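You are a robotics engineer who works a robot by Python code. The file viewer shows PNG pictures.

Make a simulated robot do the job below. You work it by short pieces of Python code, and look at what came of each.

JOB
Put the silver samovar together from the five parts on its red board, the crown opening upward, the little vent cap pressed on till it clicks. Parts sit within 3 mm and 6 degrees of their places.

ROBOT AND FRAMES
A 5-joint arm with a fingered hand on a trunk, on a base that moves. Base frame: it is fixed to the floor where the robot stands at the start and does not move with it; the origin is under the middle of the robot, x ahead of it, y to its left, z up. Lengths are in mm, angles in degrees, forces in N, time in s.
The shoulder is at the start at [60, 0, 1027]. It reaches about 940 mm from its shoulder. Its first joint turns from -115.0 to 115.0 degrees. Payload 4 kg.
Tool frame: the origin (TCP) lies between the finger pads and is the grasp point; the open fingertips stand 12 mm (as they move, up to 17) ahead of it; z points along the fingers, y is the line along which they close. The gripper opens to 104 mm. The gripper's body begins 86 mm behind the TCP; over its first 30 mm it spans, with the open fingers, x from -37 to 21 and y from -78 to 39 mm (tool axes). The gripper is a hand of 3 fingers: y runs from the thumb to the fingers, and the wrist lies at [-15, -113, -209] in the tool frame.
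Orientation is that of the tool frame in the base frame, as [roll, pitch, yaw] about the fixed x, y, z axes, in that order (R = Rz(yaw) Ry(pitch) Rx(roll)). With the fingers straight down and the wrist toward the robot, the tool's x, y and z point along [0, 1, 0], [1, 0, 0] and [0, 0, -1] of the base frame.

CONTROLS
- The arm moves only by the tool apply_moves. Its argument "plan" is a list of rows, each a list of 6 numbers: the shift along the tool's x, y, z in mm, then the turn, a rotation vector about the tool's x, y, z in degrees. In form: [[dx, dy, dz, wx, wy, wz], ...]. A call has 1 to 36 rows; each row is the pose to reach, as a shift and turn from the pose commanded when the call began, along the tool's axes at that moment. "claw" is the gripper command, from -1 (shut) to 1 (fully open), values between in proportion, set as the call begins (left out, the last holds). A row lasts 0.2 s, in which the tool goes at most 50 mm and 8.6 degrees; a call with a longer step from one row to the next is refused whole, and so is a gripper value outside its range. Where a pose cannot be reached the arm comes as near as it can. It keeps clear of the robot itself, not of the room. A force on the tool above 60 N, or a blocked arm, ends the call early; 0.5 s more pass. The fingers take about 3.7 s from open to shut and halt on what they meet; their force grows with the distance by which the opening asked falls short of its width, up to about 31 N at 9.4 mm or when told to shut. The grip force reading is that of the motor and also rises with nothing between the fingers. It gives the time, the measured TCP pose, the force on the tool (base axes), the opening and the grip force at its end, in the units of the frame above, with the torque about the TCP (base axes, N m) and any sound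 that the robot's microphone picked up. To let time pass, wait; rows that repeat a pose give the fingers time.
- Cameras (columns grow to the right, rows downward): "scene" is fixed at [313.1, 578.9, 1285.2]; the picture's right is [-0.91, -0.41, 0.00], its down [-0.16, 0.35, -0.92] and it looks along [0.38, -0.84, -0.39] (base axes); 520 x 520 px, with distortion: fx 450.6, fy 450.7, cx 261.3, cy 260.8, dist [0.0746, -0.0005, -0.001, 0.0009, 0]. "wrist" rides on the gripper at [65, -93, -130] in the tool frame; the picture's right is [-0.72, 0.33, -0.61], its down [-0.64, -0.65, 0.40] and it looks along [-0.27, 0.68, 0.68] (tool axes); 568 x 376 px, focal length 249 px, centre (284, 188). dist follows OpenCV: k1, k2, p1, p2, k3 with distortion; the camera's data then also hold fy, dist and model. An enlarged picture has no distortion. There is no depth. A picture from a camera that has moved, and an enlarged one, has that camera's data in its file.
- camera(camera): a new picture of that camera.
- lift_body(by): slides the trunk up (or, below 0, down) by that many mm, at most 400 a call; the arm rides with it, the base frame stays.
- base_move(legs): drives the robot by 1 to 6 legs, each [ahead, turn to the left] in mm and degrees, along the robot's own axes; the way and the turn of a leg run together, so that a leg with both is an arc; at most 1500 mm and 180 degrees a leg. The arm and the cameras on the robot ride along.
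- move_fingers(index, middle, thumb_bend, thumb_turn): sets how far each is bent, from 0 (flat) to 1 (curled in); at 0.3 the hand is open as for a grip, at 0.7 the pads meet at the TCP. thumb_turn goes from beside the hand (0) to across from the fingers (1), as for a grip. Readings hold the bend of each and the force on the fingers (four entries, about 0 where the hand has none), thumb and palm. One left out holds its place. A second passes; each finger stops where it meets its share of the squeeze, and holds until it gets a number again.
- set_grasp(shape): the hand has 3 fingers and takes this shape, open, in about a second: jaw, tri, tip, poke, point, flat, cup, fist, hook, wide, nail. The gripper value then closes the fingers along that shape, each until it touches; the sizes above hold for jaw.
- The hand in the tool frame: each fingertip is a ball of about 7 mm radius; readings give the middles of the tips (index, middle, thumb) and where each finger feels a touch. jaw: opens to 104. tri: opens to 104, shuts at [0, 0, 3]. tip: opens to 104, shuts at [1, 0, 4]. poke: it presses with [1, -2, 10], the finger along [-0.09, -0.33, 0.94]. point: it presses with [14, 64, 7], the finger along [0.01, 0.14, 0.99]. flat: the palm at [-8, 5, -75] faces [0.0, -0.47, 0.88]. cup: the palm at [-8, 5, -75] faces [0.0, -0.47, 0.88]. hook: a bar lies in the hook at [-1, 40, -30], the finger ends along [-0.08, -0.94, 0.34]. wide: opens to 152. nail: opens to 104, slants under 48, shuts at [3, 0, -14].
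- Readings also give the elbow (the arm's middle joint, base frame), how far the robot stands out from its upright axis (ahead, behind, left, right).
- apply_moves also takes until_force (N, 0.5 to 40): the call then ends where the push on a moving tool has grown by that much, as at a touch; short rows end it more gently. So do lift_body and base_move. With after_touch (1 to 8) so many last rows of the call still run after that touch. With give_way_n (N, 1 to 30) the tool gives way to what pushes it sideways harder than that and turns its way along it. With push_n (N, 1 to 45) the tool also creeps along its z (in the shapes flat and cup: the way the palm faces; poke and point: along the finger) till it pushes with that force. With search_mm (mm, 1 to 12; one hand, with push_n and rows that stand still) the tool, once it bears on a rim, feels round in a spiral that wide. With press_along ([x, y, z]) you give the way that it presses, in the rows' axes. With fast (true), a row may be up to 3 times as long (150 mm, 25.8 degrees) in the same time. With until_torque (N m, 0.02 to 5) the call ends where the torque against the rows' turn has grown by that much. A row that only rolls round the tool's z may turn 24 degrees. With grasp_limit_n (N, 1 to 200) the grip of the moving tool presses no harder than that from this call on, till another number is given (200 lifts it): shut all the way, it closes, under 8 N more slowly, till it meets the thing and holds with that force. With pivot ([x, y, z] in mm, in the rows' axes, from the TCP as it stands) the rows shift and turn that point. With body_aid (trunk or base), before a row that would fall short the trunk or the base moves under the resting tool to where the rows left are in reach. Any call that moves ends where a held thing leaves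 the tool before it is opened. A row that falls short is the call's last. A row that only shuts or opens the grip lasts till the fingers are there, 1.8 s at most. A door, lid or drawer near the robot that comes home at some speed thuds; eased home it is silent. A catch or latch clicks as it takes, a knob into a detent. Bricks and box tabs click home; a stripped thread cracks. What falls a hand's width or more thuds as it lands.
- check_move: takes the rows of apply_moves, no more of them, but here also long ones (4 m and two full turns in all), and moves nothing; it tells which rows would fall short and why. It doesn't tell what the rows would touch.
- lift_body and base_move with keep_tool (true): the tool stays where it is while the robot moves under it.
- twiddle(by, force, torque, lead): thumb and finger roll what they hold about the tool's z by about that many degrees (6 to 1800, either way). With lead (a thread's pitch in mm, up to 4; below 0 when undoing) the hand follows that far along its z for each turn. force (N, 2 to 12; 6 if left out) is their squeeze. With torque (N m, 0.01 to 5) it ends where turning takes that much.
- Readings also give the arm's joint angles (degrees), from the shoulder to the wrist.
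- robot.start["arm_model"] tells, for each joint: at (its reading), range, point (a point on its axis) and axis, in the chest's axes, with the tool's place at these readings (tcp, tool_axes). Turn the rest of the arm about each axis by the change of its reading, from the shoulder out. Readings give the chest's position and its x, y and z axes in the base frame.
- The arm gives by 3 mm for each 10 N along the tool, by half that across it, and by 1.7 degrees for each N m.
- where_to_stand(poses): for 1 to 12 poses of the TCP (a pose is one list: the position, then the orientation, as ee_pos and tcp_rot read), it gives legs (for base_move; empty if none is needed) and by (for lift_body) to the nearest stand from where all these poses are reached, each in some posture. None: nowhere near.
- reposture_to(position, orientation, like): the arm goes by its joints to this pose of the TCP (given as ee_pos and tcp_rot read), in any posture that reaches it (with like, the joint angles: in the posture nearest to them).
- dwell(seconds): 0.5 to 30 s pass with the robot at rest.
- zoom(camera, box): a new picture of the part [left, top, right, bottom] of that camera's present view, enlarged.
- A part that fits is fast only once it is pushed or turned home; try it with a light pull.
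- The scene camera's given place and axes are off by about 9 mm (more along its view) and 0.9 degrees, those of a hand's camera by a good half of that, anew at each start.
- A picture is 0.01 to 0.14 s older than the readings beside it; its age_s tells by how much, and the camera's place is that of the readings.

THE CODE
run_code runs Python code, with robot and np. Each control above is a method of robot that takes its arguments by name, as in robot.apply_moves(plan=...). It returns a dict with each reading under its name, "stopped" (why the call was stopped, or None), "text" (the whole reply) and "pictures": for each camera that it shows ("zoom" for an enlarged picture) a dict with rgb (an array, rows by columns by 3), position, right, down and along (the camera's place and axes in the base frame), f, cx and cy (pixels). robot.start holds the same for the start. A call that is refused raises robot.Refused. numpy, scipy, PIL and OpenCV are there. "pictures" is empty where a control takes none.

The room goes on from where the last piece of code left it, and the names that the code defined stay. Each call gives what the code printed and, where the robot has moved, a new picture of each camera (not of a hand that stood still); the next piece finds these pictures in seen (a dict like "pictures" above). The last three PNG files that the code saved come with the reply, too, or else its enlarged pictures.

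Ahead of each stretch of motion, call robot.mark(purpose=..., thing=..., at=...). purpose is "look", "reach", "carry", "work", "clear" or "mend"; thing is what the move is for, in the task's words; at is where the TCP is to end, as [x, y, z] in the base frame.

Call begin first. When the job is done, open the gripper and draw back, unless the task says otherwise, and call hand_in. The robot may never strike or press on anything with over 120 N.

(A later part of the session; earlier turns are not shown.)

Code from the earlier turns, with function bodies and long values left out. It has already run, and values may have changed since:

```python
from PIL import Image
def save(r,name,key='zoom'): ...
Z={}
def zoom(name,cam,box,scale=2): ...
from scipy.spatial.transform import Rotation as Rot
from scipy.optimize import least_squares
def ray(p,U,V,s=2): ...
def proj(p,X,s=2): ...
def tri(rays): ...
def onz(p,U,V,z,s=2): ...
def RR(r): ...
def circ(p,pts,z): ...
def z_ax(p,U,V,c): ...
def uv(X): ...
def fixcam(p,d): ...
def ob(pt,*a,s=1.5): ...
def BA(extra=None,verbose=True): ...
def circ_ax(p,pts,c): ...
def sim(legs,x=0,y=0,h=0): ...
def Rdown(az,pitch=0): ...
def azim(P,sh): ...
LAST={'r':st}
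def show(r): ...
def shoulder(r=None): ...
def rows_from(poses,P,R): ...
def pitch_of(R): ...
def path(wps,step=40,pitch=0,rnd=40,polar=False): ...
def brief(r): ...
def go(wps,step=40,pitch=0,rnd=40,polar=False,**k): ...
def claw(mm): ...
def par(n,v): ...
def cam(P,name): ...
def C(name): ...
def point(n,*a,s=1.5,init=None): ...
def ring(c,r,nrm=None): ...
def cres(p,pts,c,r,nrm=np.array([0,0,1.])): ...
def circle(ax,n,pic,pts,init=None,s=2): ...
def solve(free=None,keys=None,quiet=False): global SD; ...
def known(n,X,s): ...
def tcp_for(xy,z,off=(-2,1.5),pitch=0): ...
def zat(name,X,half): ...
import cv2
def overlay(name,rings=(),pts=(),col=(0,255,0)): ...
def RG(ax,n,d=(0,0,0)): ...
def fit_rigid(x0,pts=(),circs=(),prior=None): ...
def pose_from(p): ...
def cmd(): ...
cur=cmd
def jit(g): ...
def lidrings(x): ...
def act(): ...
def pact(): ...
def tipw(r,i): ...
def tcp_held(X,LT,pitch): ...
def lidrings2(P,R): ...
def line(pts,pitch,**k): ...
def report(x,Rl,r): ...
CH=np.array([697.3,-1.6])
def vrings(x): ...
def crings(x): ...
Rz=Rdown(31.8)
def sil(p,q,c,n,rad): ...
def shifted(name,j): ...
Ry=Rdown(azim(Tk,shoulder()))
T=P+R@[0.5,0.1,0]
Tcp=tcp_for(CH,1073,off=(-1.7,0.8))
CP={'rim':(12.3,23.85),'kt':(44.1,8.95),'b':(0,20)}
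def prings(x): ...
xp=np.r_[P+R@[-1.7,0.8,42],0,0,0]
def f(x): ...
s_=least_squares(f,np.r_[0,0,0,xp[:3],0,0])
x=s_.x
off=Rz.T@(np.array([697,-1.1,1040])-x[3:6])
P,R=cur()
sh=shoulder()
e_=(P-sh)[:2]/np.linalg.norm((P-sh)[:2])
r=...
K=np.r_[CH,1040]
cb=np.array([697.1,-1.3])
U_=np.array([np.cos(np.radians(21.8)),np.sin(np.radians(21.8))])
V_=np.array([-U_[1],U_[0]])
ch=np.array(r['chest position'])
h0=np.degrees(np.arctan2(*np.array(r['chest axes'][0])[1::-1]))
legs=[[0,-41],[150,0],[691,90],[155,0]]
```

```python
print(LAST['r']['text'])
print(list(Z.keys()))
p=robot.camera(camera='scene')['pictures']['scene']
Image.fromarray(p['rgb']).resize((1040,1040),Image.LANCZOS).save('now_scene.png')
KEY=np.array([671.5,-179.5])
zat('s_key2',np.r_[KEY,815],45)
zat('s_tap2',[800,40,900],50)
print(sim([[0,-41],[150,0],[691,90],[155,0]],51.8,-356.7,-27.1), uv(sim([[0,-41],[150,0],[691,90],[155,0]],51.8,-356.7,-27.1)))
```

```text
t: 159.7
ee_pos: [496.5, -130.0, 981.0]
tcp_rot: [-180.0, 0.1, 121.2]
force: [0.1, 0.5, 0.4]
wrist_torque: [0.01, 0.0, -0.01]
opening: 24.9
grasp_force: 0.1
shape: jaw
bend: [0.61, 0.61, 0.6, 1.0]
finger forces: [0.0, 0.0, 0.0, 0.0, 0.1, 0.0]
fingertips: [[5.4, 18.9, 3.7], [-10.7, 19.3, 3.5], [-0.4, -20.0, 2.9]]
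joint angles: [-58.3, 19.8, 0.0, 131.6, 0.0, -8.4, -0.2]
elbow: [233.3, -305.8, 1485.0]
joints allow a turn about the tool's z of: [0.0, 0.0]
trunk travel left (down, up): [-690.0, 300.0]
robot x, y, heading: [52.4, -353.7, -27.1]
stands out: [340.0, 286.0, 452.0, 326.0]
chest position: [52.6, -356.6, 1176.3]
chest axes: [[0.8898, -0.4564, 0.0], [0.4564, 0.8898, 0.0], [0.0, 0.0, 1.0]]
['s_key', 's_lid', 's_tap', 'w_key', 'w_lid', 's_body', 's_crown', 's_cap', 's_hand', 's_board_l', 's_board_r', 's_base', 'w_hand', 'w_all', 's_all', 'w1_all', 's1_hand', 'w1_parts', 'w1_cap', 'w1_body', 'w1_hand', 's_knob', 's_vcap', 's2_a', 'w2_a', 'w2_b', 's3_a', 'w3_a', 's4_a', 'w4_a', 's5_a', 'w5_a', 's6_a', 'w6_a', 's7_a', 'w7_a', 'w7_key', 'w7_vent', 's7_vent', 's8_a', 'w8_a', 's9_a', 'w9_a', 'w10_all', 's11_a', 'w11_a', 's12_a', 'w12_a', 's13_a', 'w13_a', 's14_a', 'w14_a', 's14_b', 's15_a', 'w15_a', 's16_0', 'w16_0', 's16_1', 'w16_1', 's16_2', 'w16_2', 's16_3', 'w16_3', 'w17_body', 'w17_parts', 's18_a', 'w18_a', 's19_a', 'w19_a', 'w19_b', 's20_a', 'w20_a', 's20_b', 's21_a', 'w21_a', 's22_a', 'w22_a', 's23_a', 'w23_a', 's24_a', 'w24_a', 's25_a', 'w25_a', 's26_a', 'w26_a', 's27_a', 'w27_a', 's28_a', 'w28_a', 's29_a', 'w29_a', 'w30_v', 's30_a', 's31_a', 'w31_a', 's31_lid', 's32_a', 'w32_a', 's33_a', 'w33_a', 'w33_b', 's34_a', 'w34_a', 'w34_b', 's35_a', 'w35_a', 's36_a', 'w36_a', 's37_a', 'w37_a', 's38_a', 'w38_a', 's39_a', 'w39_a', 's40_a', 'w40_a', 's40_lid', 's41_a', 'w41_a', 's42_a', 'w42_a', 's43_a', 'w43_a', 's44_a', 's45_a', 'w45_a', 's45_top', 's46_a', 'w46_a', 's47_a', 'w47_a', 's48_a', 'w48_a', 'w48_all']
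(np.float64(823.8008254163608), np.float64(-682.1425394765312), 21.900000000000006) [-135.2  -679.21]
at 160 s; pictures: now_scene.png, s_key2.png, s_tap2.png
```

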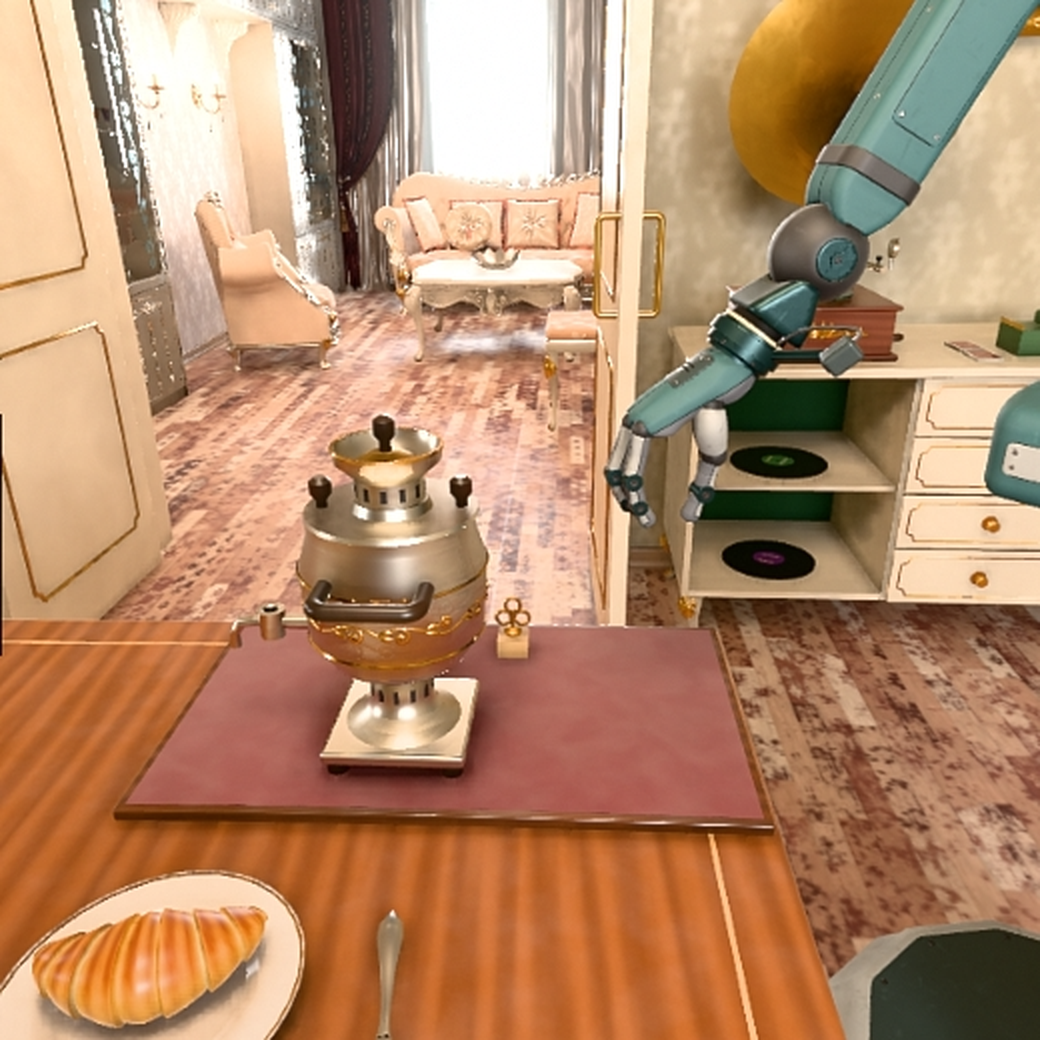

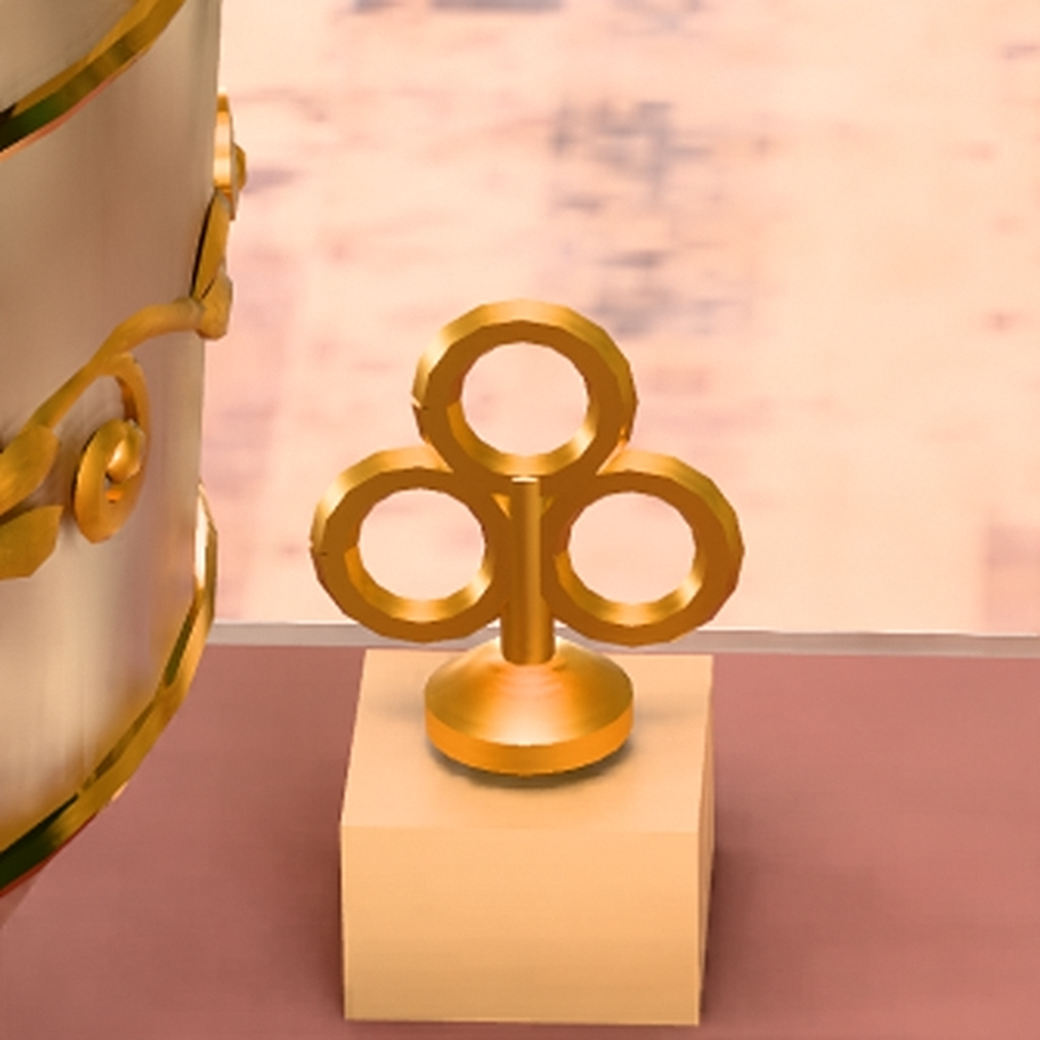

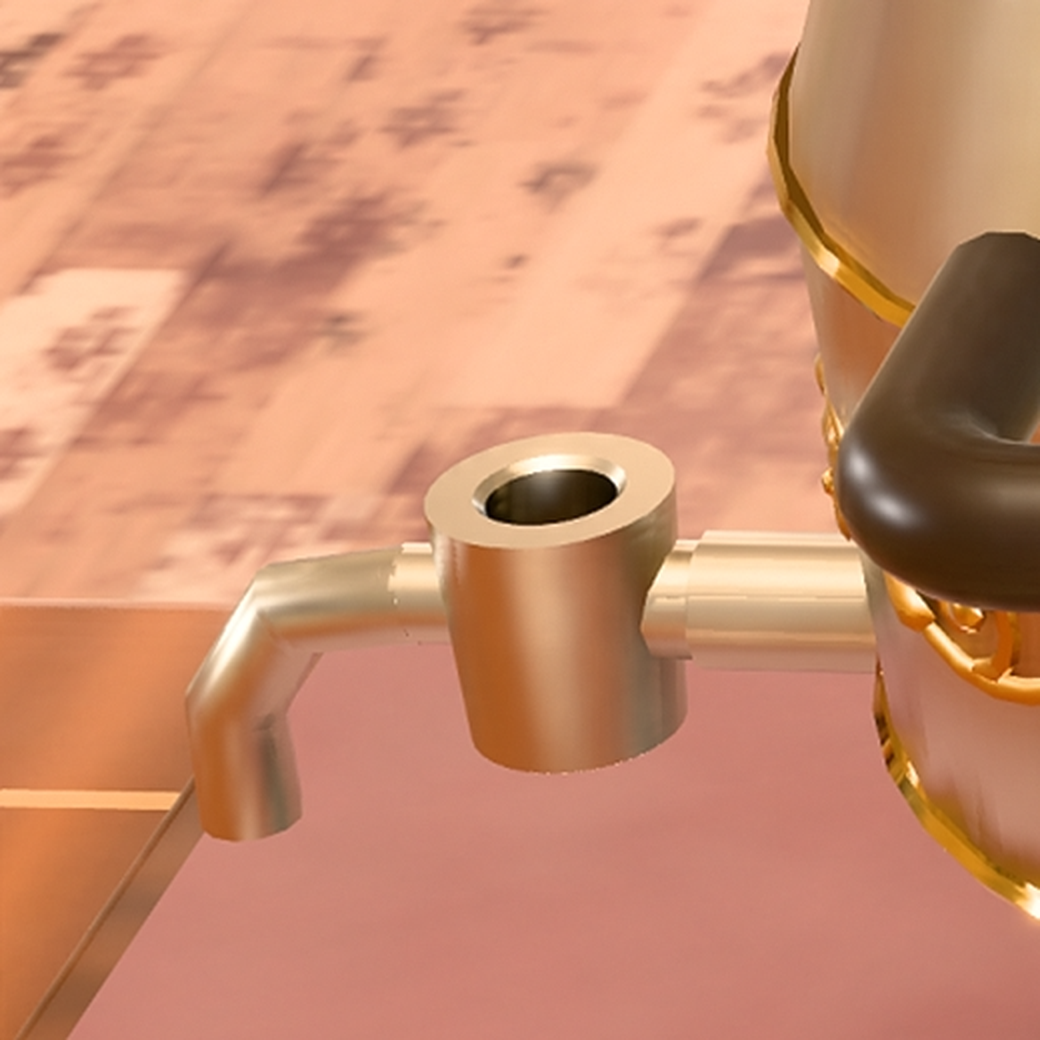

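```python
robot.mark(purpose='reach',thing='tap key',at=[671.5,-179.5,822.0])
r=show(robot.base_move(legs=[[0,-41],[150,0],[691,90],[155,0]]))
print(uv(r['chest position']),uv(shoulder()),uv(r['ee_pos']))
print('azim at key',azim(np.r_[KEY,0],shoulder())-21.8, np.linalg.norm(KEY-shoulder()[:2]))
zoom('w50_all','wrist',[0,0,568,376])
```

```text
t: 168.2
ee_pos: [944.6, -205.1, 981.1]
tcp_rot: [180.0, 0.1, 169.6]
force: [0.2, 0.6, 0.2]
wrist_torque: [-0.01, 0.01, -0.02]
opening: 24.9
grasp_force: 0.1
shape: jaw
bend: [0.61, 0.61, 0.6, 1.0]
finger forces: [0.1, 0.0, 0.1, 0.0, 0.0, 0.0]
fingertips: [[5.4, 18.9, 3.7], [-10.7, 19.3, 3.5], [-0.4, -20.0, 2.9]]
joint angles: [-58.3, 19.8, 0.0, 131.6, 0.0, -8.4, 0.1]
elbow: [905.4, -518.8, 1484.1]
trunk travel left (down, up): [-690.0, 300.0]
robot x, y, heading: [817.7, -691.8, 21.3]
stands out: [339.0, 286.0, 452.0, 326.0]
chest position: [820.5, -688.3, 1177.3]
chest axes: [[0.9311, 0.3647, 0.0002], [-0.3647, 0.9311, -0.0002], [-0.0002, 0.0001, 1.0]]
cut short: leg 3
[-140.55 -683.7 ] [ -80.56 -684.13] [ 154.12 -281.14]
azim at key 89.35876086410919 528.2605575660557
at 168 s; pictures: scene, wrist, w50_all.png
```

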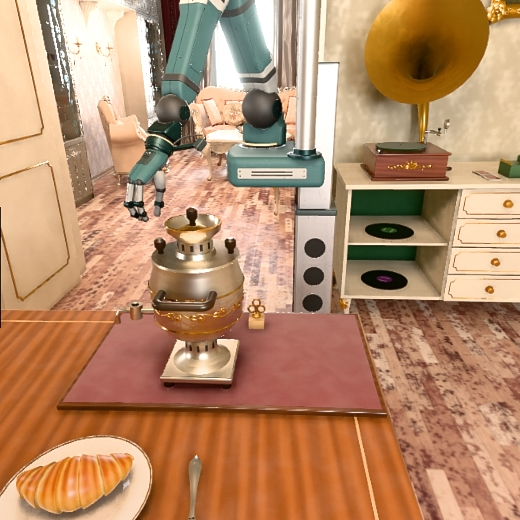

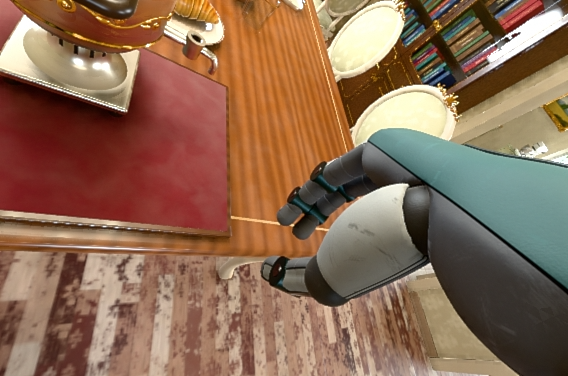

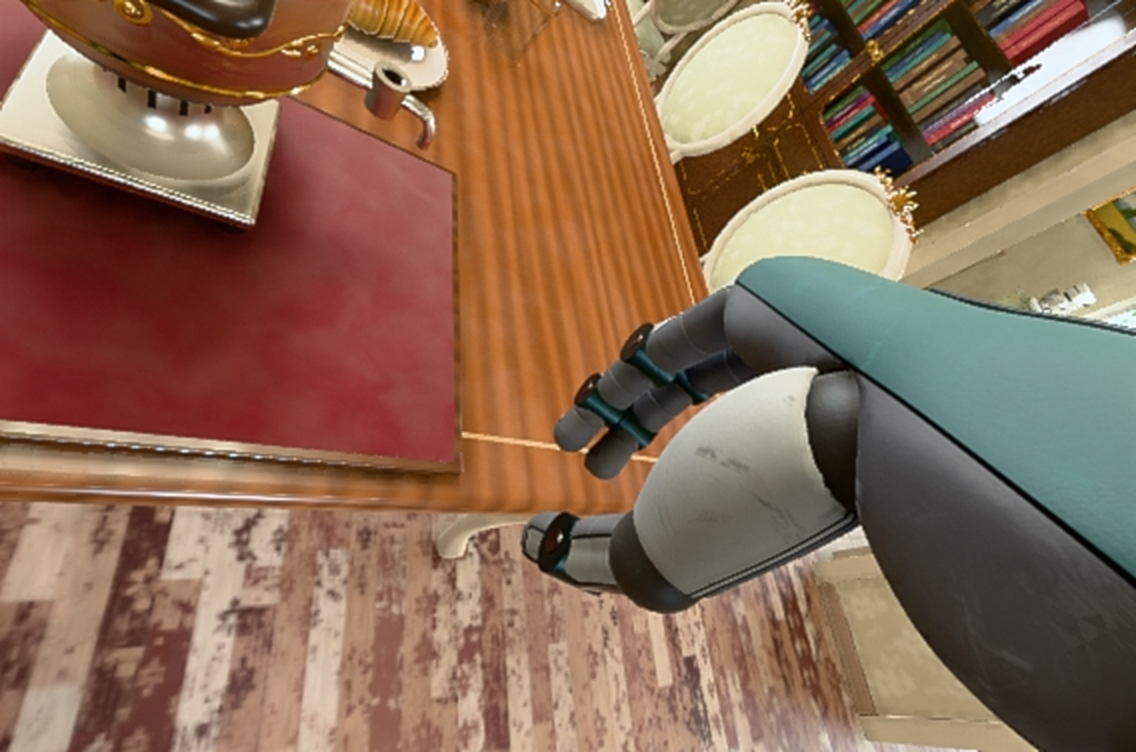

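```python
print(r['stopped'],[k for k in r.keys()], r.get('cut short'))
p=C('w50_all')
for nm,(U,V,z) in dict(leg=(450,550,0),door=(820,560,0),door2=(865,715,0),edge1=(0,500,760),edge2=(630,512,760),boardc=(460,470,772)).items():
    print(nm,uv(onz(p,U,V,z)))
zat('w50_tap',[800,40,900],45)
zoom('w50_floor','wrist',[340,220,568,376])
zoom('w50_leg','wrist',[190,235,300,308])
```

```text
None ['stopped', 'text', 't', 'ee_pos', 'tcp_rot', 'force', 'wrist_torque', 'opening', 'grasp_force', 'shape', 'bend', 'finger forces', 'fingertips', 'joint angles', 'elbow', 'trunk travel left (down, up)', 'robot x, y, heading', 'stands out', 'chest position', 'chest axes', 'cut short', 'pictures'] leg 3
leg [ 589.83 -154.59]
door [2301.18 -229.21]
door2 [2274.54 -781.79]
edge1 [ -12.03 -240.7 ]
edge2 [ 408.29 -236.08]
boardc [ 220.61 -211.82]
at 168 s; pictures: w50_tap.png, w50_floor.png, w50_leg.png
```

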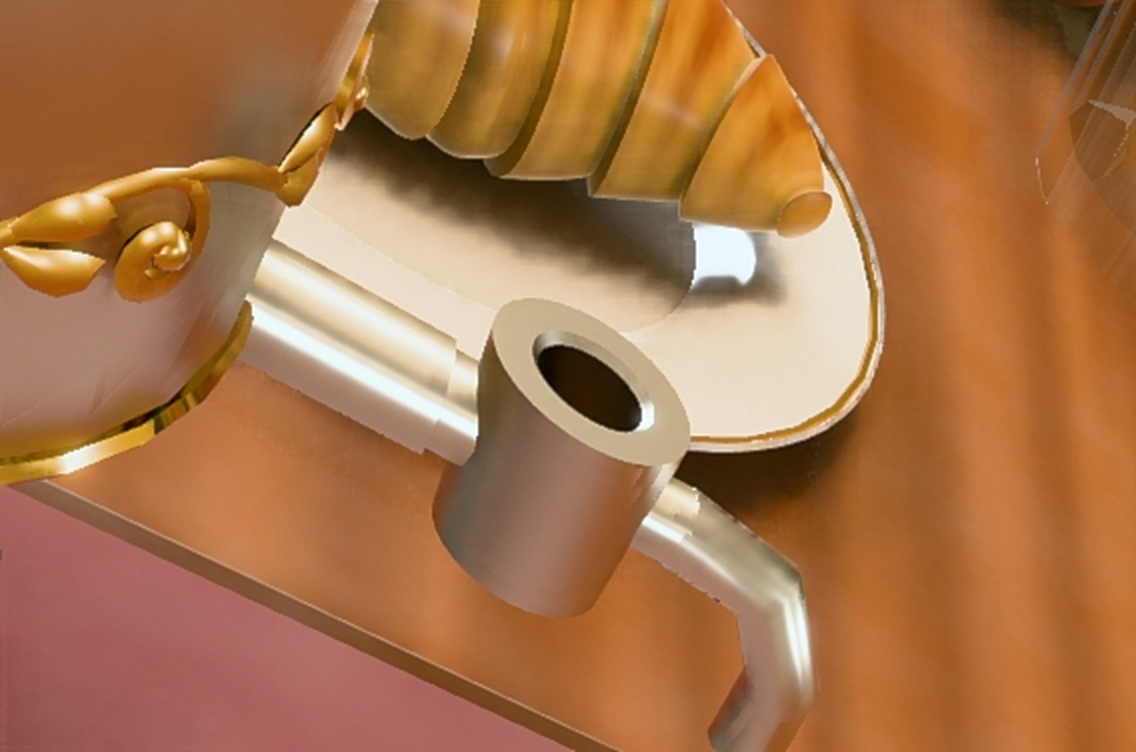

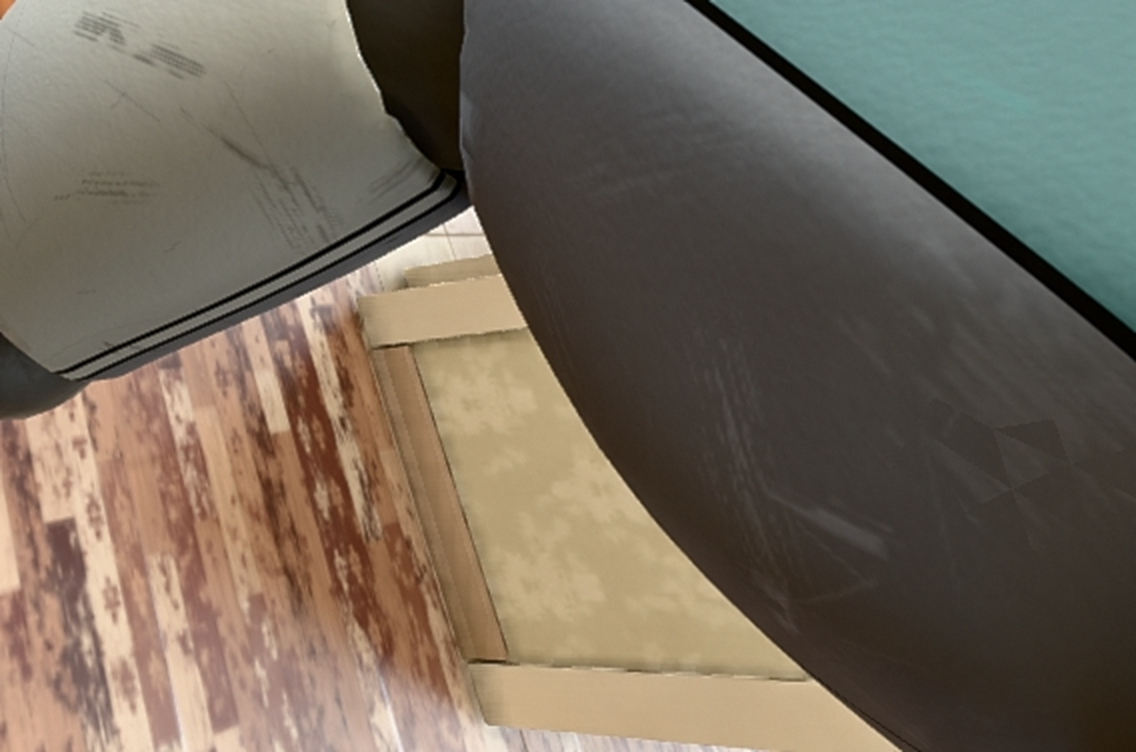

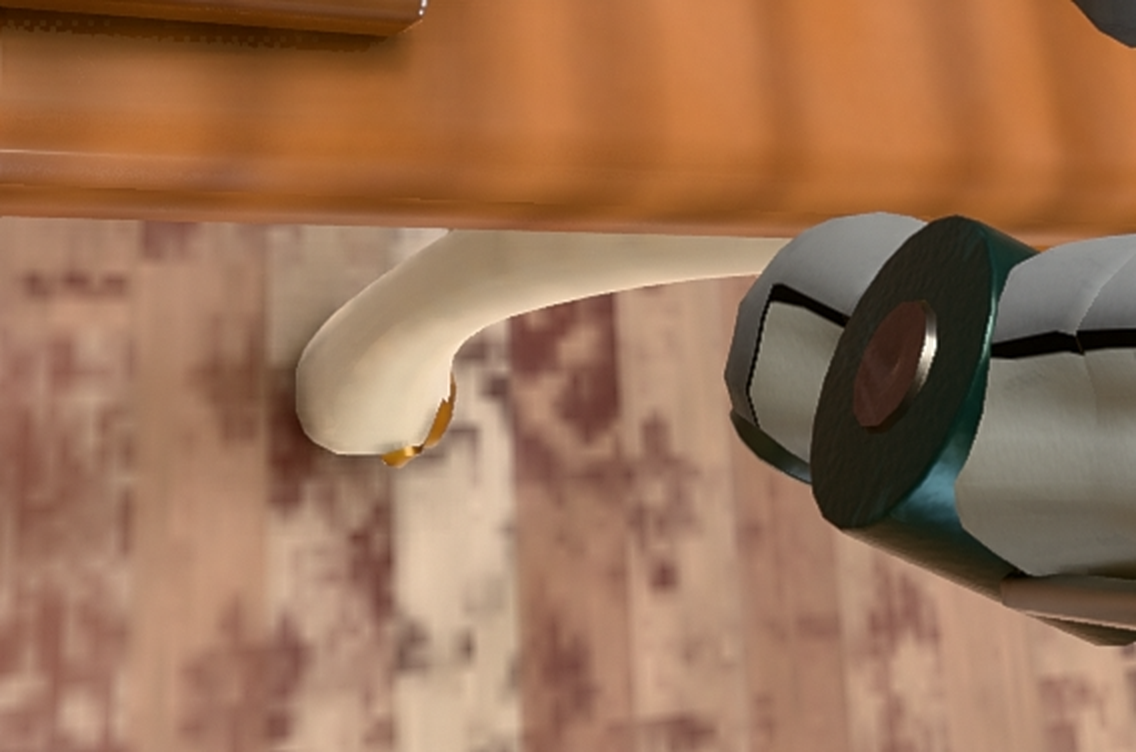

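```python
X,e=tri([ray(C('s_tap2'),550,490),ray(C('w50_tap'),592,381)]);print(X,uv(X),e)
TAP=X.copy()
a=Z['s_key2']['rgb'].astype(np.float32).mean(2)
zat('s50_key',np.r_[KEY,815],45);b=Z['s50_key']['rgb'].astype(np.float32).mean(2)
print(cv2.phaseCorrelate(a[330:,150:380],b[330:,150:380]))
sh=shoulder()
def XY(u,v): return cb+u*U_+v*V_
def pol(az,r_,z): a=np.radians(az+21.8);return np.r_[shoulder()[:2]+r_*np.array([np.cos(a),np.sin(a)]),z]
H=tcp_for(KEY,862,off=(-2,0))
print(H,uv(H))
wps=[pol(80,470,925),pol(90.5,515,885),H]
pl=path(wps,step=40,polar=True)
c=robot.check_move(plan=pl);print(len(pl),c['text'])
P,R=cur()
for w in pl:
    q=P+R@np.array(w[:3]);print(uv(q),round(q[2]))
```

```text
[802.09  38.5  902.27] [112.26  -2.04] [0.34471025421329377, 0.34471025421363266]
((0.02950979021771616, -0.043810171642178375), 0.9173382076952192)
[ 669.64 -180.23  862.  ] [ -91.95 -155.93]
11 every row is in reach
fingertips at the last pose, as now bent (base frame): [[657.0, -165.0, 858.0], [673.0, -159.0, 858.0], [677.0, -199.0, 859.0]]
[ 149.21 -277.21] 978
[ 131.53 -267.34] 971
[ 101.92 -252.95] 960
[  71.34 -240.65] 949
[  39.93 -230.53] 938
[   8.73 -220.04] 927
[ -20.77 -205.16] 914
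[ -49.51 -187.57] 901
[ -78.47 -170.82] 885
[ -89.78 -160.  ] 869
[ -91.95 -155.93] 862
at 168 s; pictures: scene, wrist, s50_key.png
```

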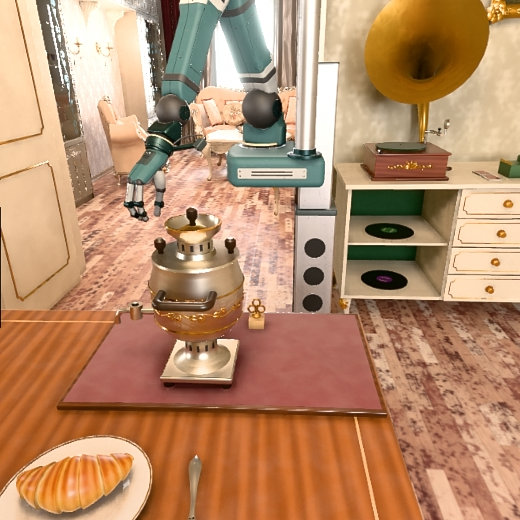

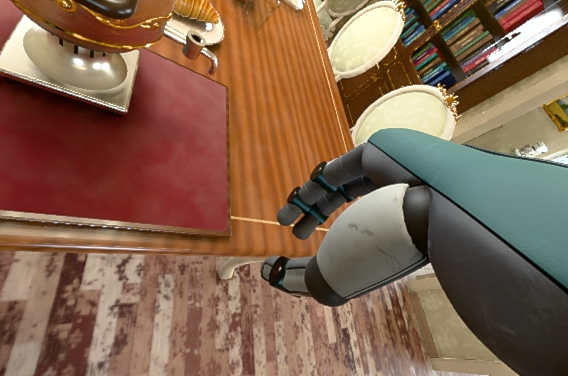

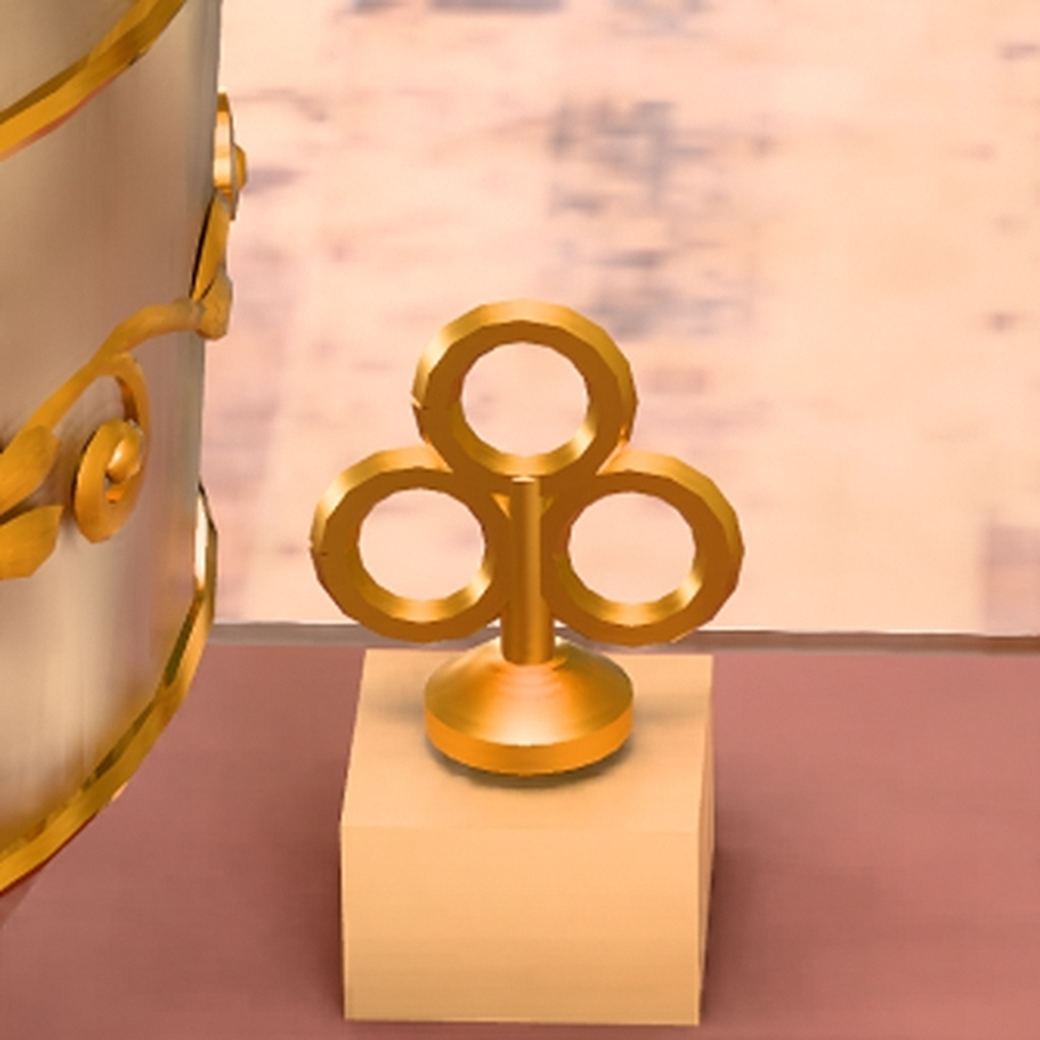

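```python
H=tcp_for(KEY,858,off=(-2,0))
wps=[pol(91.6,468,893),H]
pl=path(wps,step=38,polar=True,rnd=45)
P,R=cur()
for w in pl:
    q=P+R@np.array(w[:3]);print(uv(q),round(q[2]))
print(robot.check_move(plan=pl)['text'])
r=brief(robot.apply_moves(plan=pl))
pact()
zat('s51_a',np.r_[KEY,835],55);zat('w51_a',np.r_[KEY,825],45)
```

```text
[ 149.28 -277.38] 978
[ 131.83 -267.93] 971
[ 102.66 -254.17] 960
[  72.6  -242.46] 950
[  41.79 -232.85] 939
[  10.39 -225.39] 928
[ -21.45 -220.1 ] 917
[ -53.58 -216.99] 906
[ -83.06 -208.46] 892
[ -92.76 -181.82] 873
[ -92.18 -162.99] 862
[ -91.95 -155.93] 858
every row is in reach
fingertips at the last pose, as now bent (base frame): [[657.0, -165.0, 854.0], [673.0, -159.0, 854.0], [677.0, -199.0, 855.0]]
t: 171.0 | ee_pos: [669.8, -180.9, 857.7] | tcp_rot: [-179.9, 0.1, -158.4] | force: [0.4, 0.1, 0.1] | wrist_torque: [0.04, -0.01, 0.01] | opening: 24.9 | grasp_force: 0.0 | finger forces: [0.0, 0.0, 0.0, 0.0, 0.1, 0.0] | fingertips: [[5.4, 18.9, 3.7], [-10.7, 19.3, 3.5], [-0.4, -20.0, 2.9]] | joint angles: [-90.2, 44.7, 0.0, 116.5, 0.0, -18.2, 0.1] | joints allow a turn about the tool's z of: [0.0, 0.0] | stopped: None
by camera [ 668.33 -178.9   858.58] [-179.9     0.03 -158.4 ]
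at 171 s; pictures: scene, wrist, s51_a.png, w51_a.png
```

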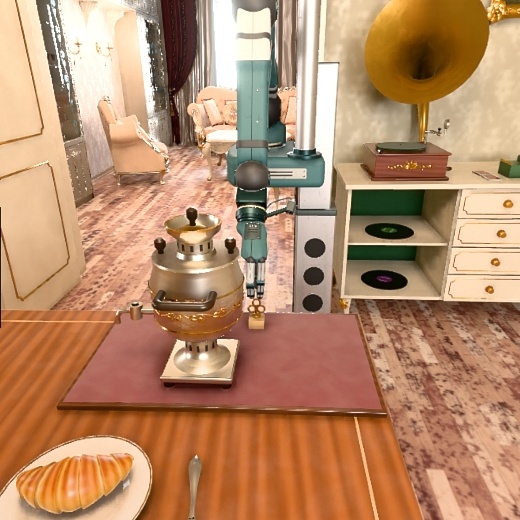

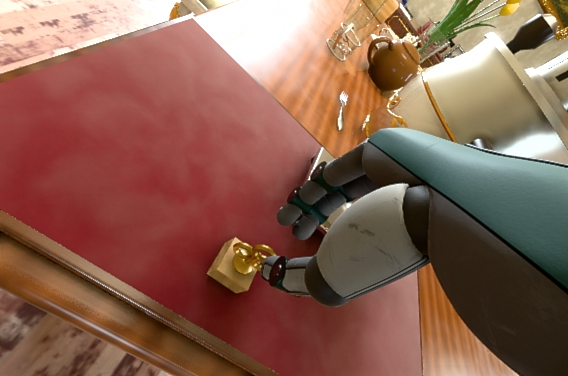

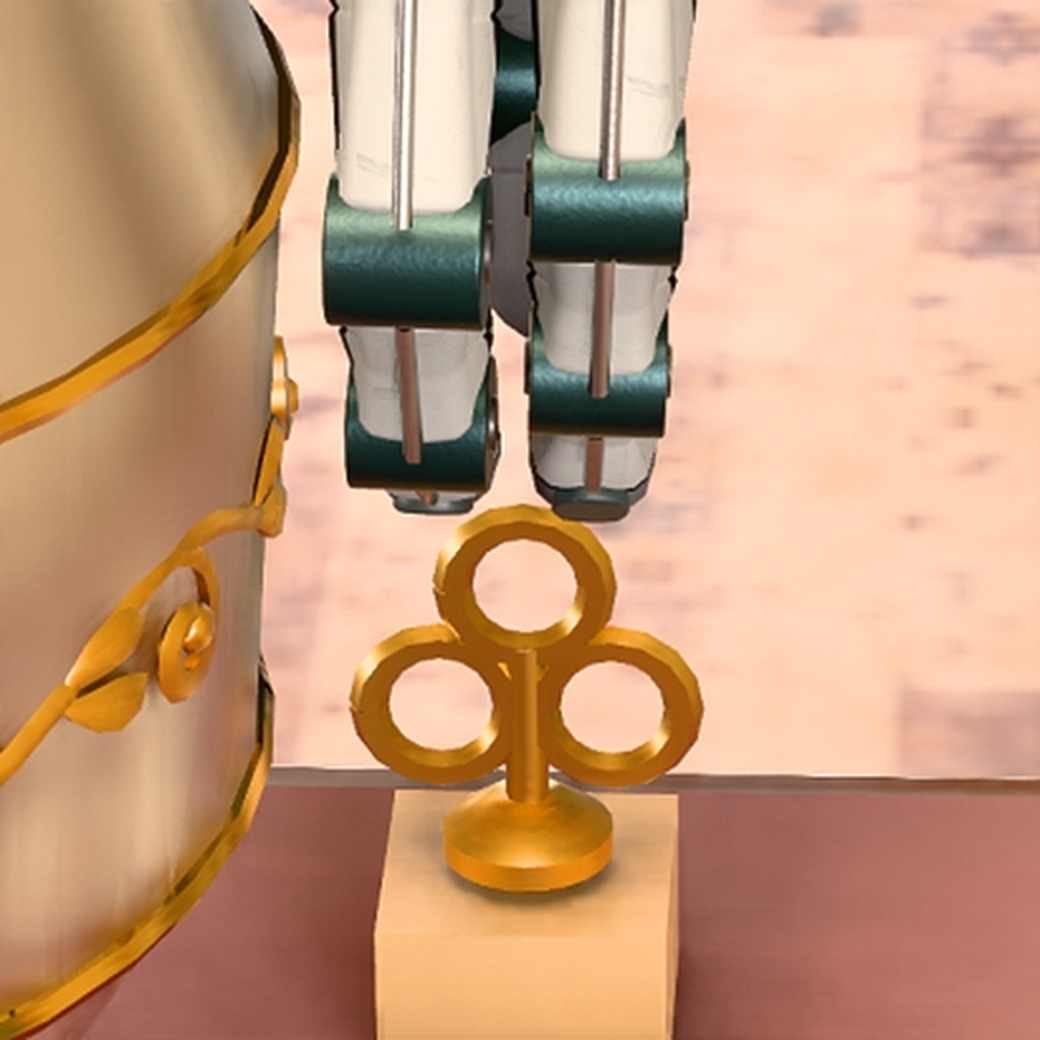

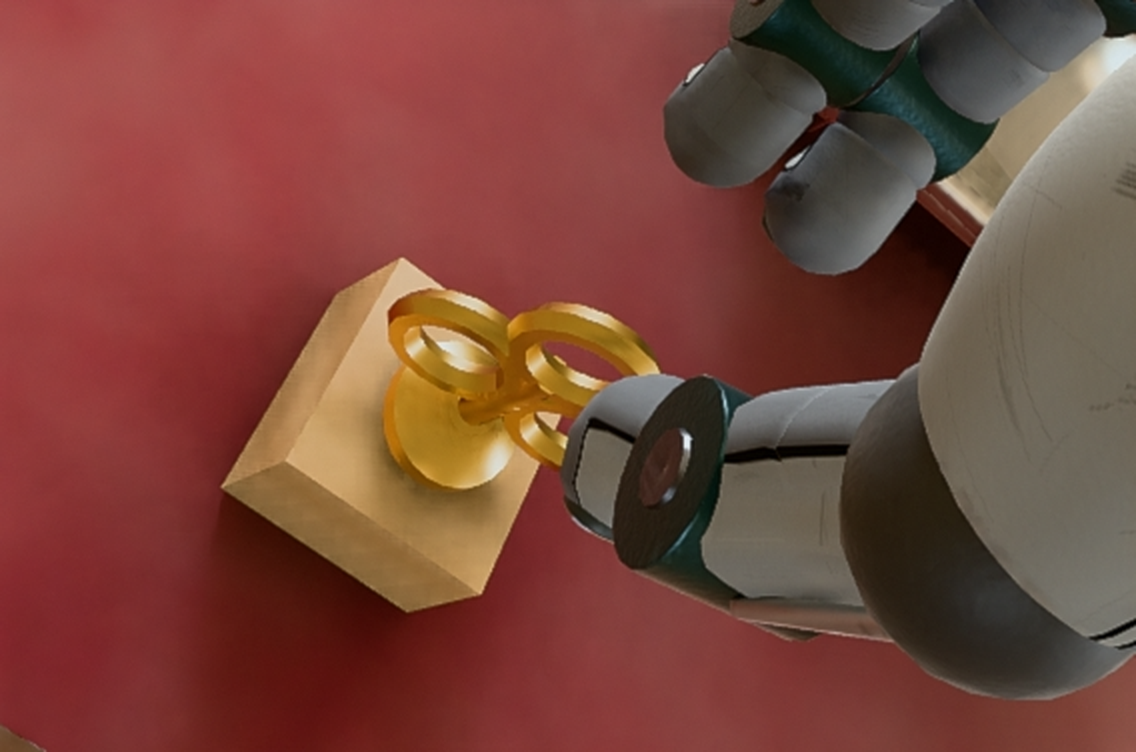

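```python
S,Wc=C('s50_key'),C('w51_a')
Pc,Rc=pose_from(Z['w51_a']) if False else act()
pts=[((714,657),(288,461)),((700,834),(403,257)),((367,650),(482,594))]
B=[]
for s_,w_ in pts:
    X,e=tri([ray(S,*s_),ray(Wc,*w_)]);B.append(X);print(X,uv(X),e)
cB=(B[1]+B[2])/2;print('block centre',cB,uv(cB),'tool',Rc.T@(cB-Pc))
for nm,s_,w_ in [('ring-u',(631,547),(452,346)),('top',(525,398),(583,360)),('flange',(529,702),(455,424))]:
    X,e=tri([ray(S,*s_),ray(Wc,*w_)]);print(nm,X,uv(X),e,'tool',Rc.T@(X-Pc))
# wrist only
for z in (791,792,793):
    b=[onz(Wc,*w_,z) for s_,w_ in pts];c_=(b[1]+b[2])/2;print(z,c_,np.linalg.norm(b[1]-b[0]),np.linalg.norm(b[2]-b[0]),Rc.T@(c_-Pc))
print(cur()[0],Pc,Z['w51_a']['position'],robot.camera(camera='wrist')['pictures']['wrist']['position'])
overlay('s51_a',pts=[cur()[0]+Rc@np.array(t) for t in r['fingertips']])
```

```text
[ 662.16 -198.91  792.44] [-105.83 -170.51] [0.5819401550156225, 0.5819401550154862]
[ 650.21 -169.3   792.44] [-105.93 -138.57] [0.5456802347871198, 0.5456802347871178]
[ 691.79 -187.18  792.59] [ -73.96 -170.61] [0.43957800669407304, 0.43957800669430663]
block centre [ 671.   -178.24  792.51] [ -89.94 -154.59] tool [-2.69 -0.25 66.06]
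ring-u [ 662.01 -182.42  812.08] [ -99.84 -155.13] [0.16673038733689938, 0.16673038733684253] tool [ 7.19 -0.86 46.49]
top [ 670.76 -178.37  827.49] [ -90.21 -154.62] [0.17338718828078953, 0.17338718828078506] tool [-2.44 -0.34 31.09]
flange [ 671.72 -179.    796.05] [ -89.56 -155.57] [0.7205267532438016, 0.7205267532439391] tool [-3.08 -1.23 62.53]
791 [ 671.76 -177.16  791.  ] 32.19555560349776 32.04889236638868 [-3.79  0.47 67.58]
792 [ 671.58 -177.74  792.  ] 32.02970633444647 31.883798605053165 [-3.42 -0.   66.58]
793 [ 671.4  -178.32  793.  ] 31.863857065395262 31.71870484371756 [-3.04 -0.47 65.58]
[ 669.69 -180.33  858.07] [ 668.33 -178.9   858.58] [ 642.1 -289.4  988.7] [ 642.1 -289.4  988.7]
at 171 s; pictures: scene, wrist, s51_a.png
```

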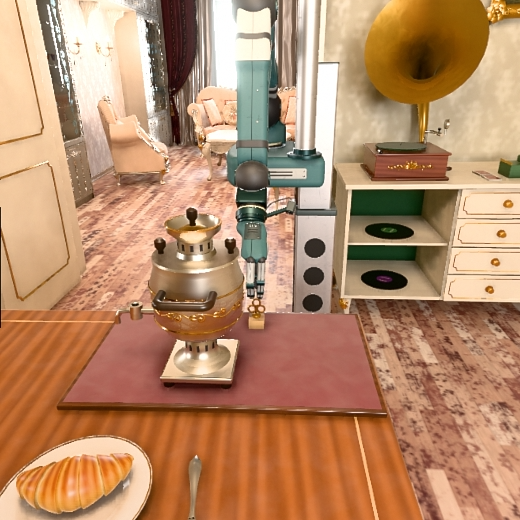

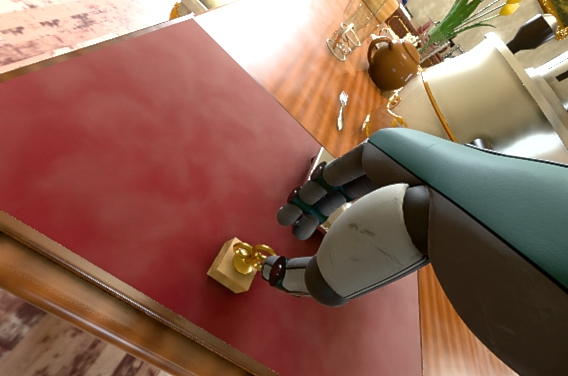

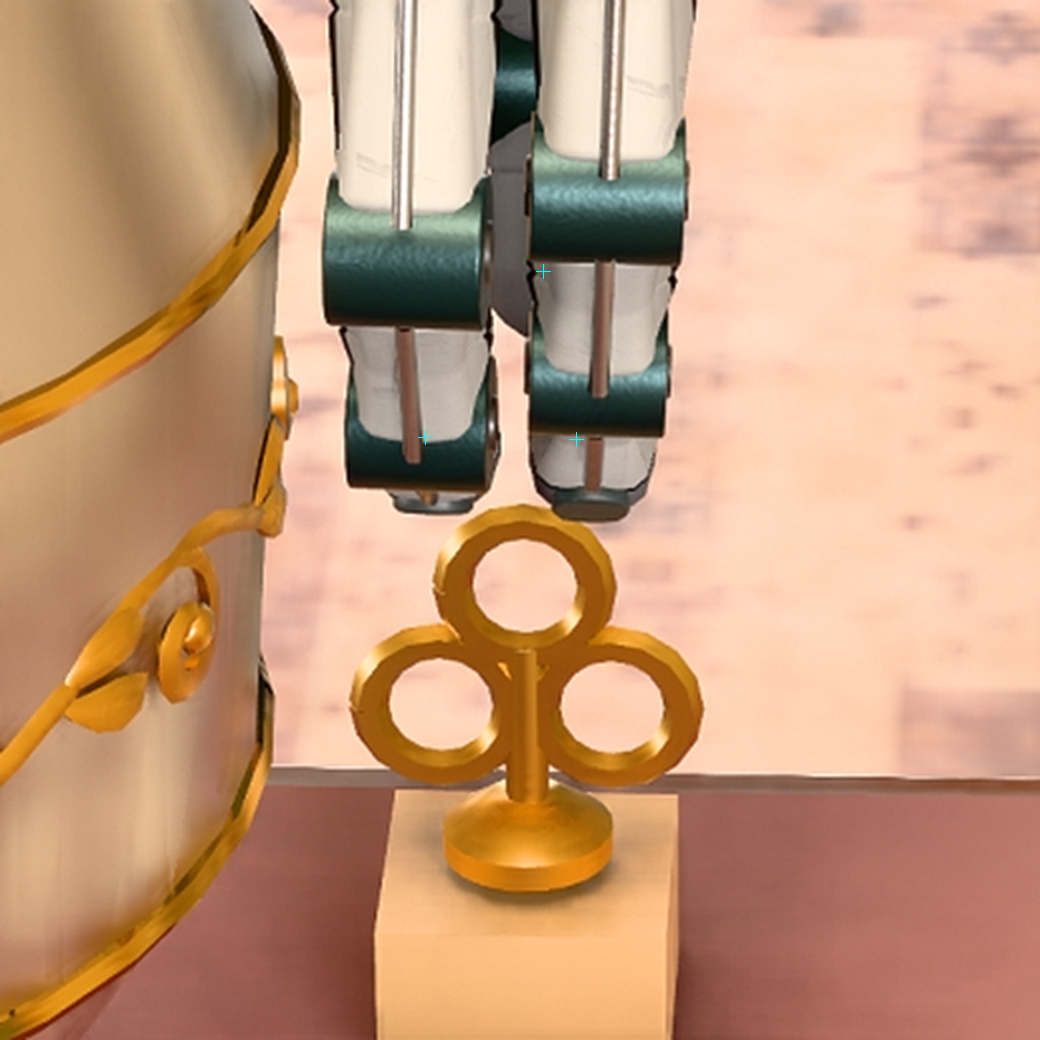

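```python
P,R=cur()
G=P+[0,0,-42.3]
robot.mark(purpose='reach',thing='tap key',at=[float(v) for v in G])
r=go([G],step=14)
zat('s52_a',np.r_[KEY,820],45)
r=brief(robot.apply_moves(plan=[[0,0,0,0,0,0]],claw=-1,grasp_limit_n=10))
zat('s53_a',np.r_[KEY,815],45);zat('w53_a',np.r_[KEY,810],40)
```

```text
t: 172.5 | ee_pos: [669.7, -179.0, 816.3] | tcp_rot: [180.0, 0.1, -158.5] | force: [-0.8, -0.3, -0.1] | wrist_torque: [-0.01, 0.02, -0.01] | opening: 24.9 | grasp_force: 0.0 | finger forces: [0.0, 0.0, 0.0, 0.0, 0.1, 0.0] | fingertips: [[5.4, 18.9, 3.7], [-10.7, 19.3, 3.5], [-0.4, -20.0, 2.9]] | joint angles: [-90.2, 51.5, 0.0, 113.7, 0.0, -22.2, 0.1] | joints allow a turn about the tool's z of: [0.0, 0.0] | stopped: None
t: 174.1 | ee_pos: [668.8, -179.7, 816.3] | tcp_rot: [180.0, 0.1, -158.5] | force: [0.1, 0.3, -0.4] | mean force: [0.02, 0.07, 0.19] | wrist_torque: [0.0, 0.01, 0.02] | opening: 2.3 | grasp_force: 10.2 | finger forces: [5.5, 3.2, 0.0, 0.0, 8.3, 0.0] | fingertips: [[6.3, 6.0, 3.7], [-10.5, 6.3, 3.9], [0.7, -8.7, 2.3]] | touch: [[6.0, 2.8, 3.4], [-11.0, 0.6, 3.5], [0.3, -3.9, 2.0]] | joint angles: [-90.2, 51.5, 0.0, 113.8, 0.0, -22.4, 0.1] | joints allow a turn about the tool's z of: [0.0, 0.0] | stopped: None
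at 174 s; pictures: scene, wrist, s52_a.png, s53_a.png, w53_a.png
```

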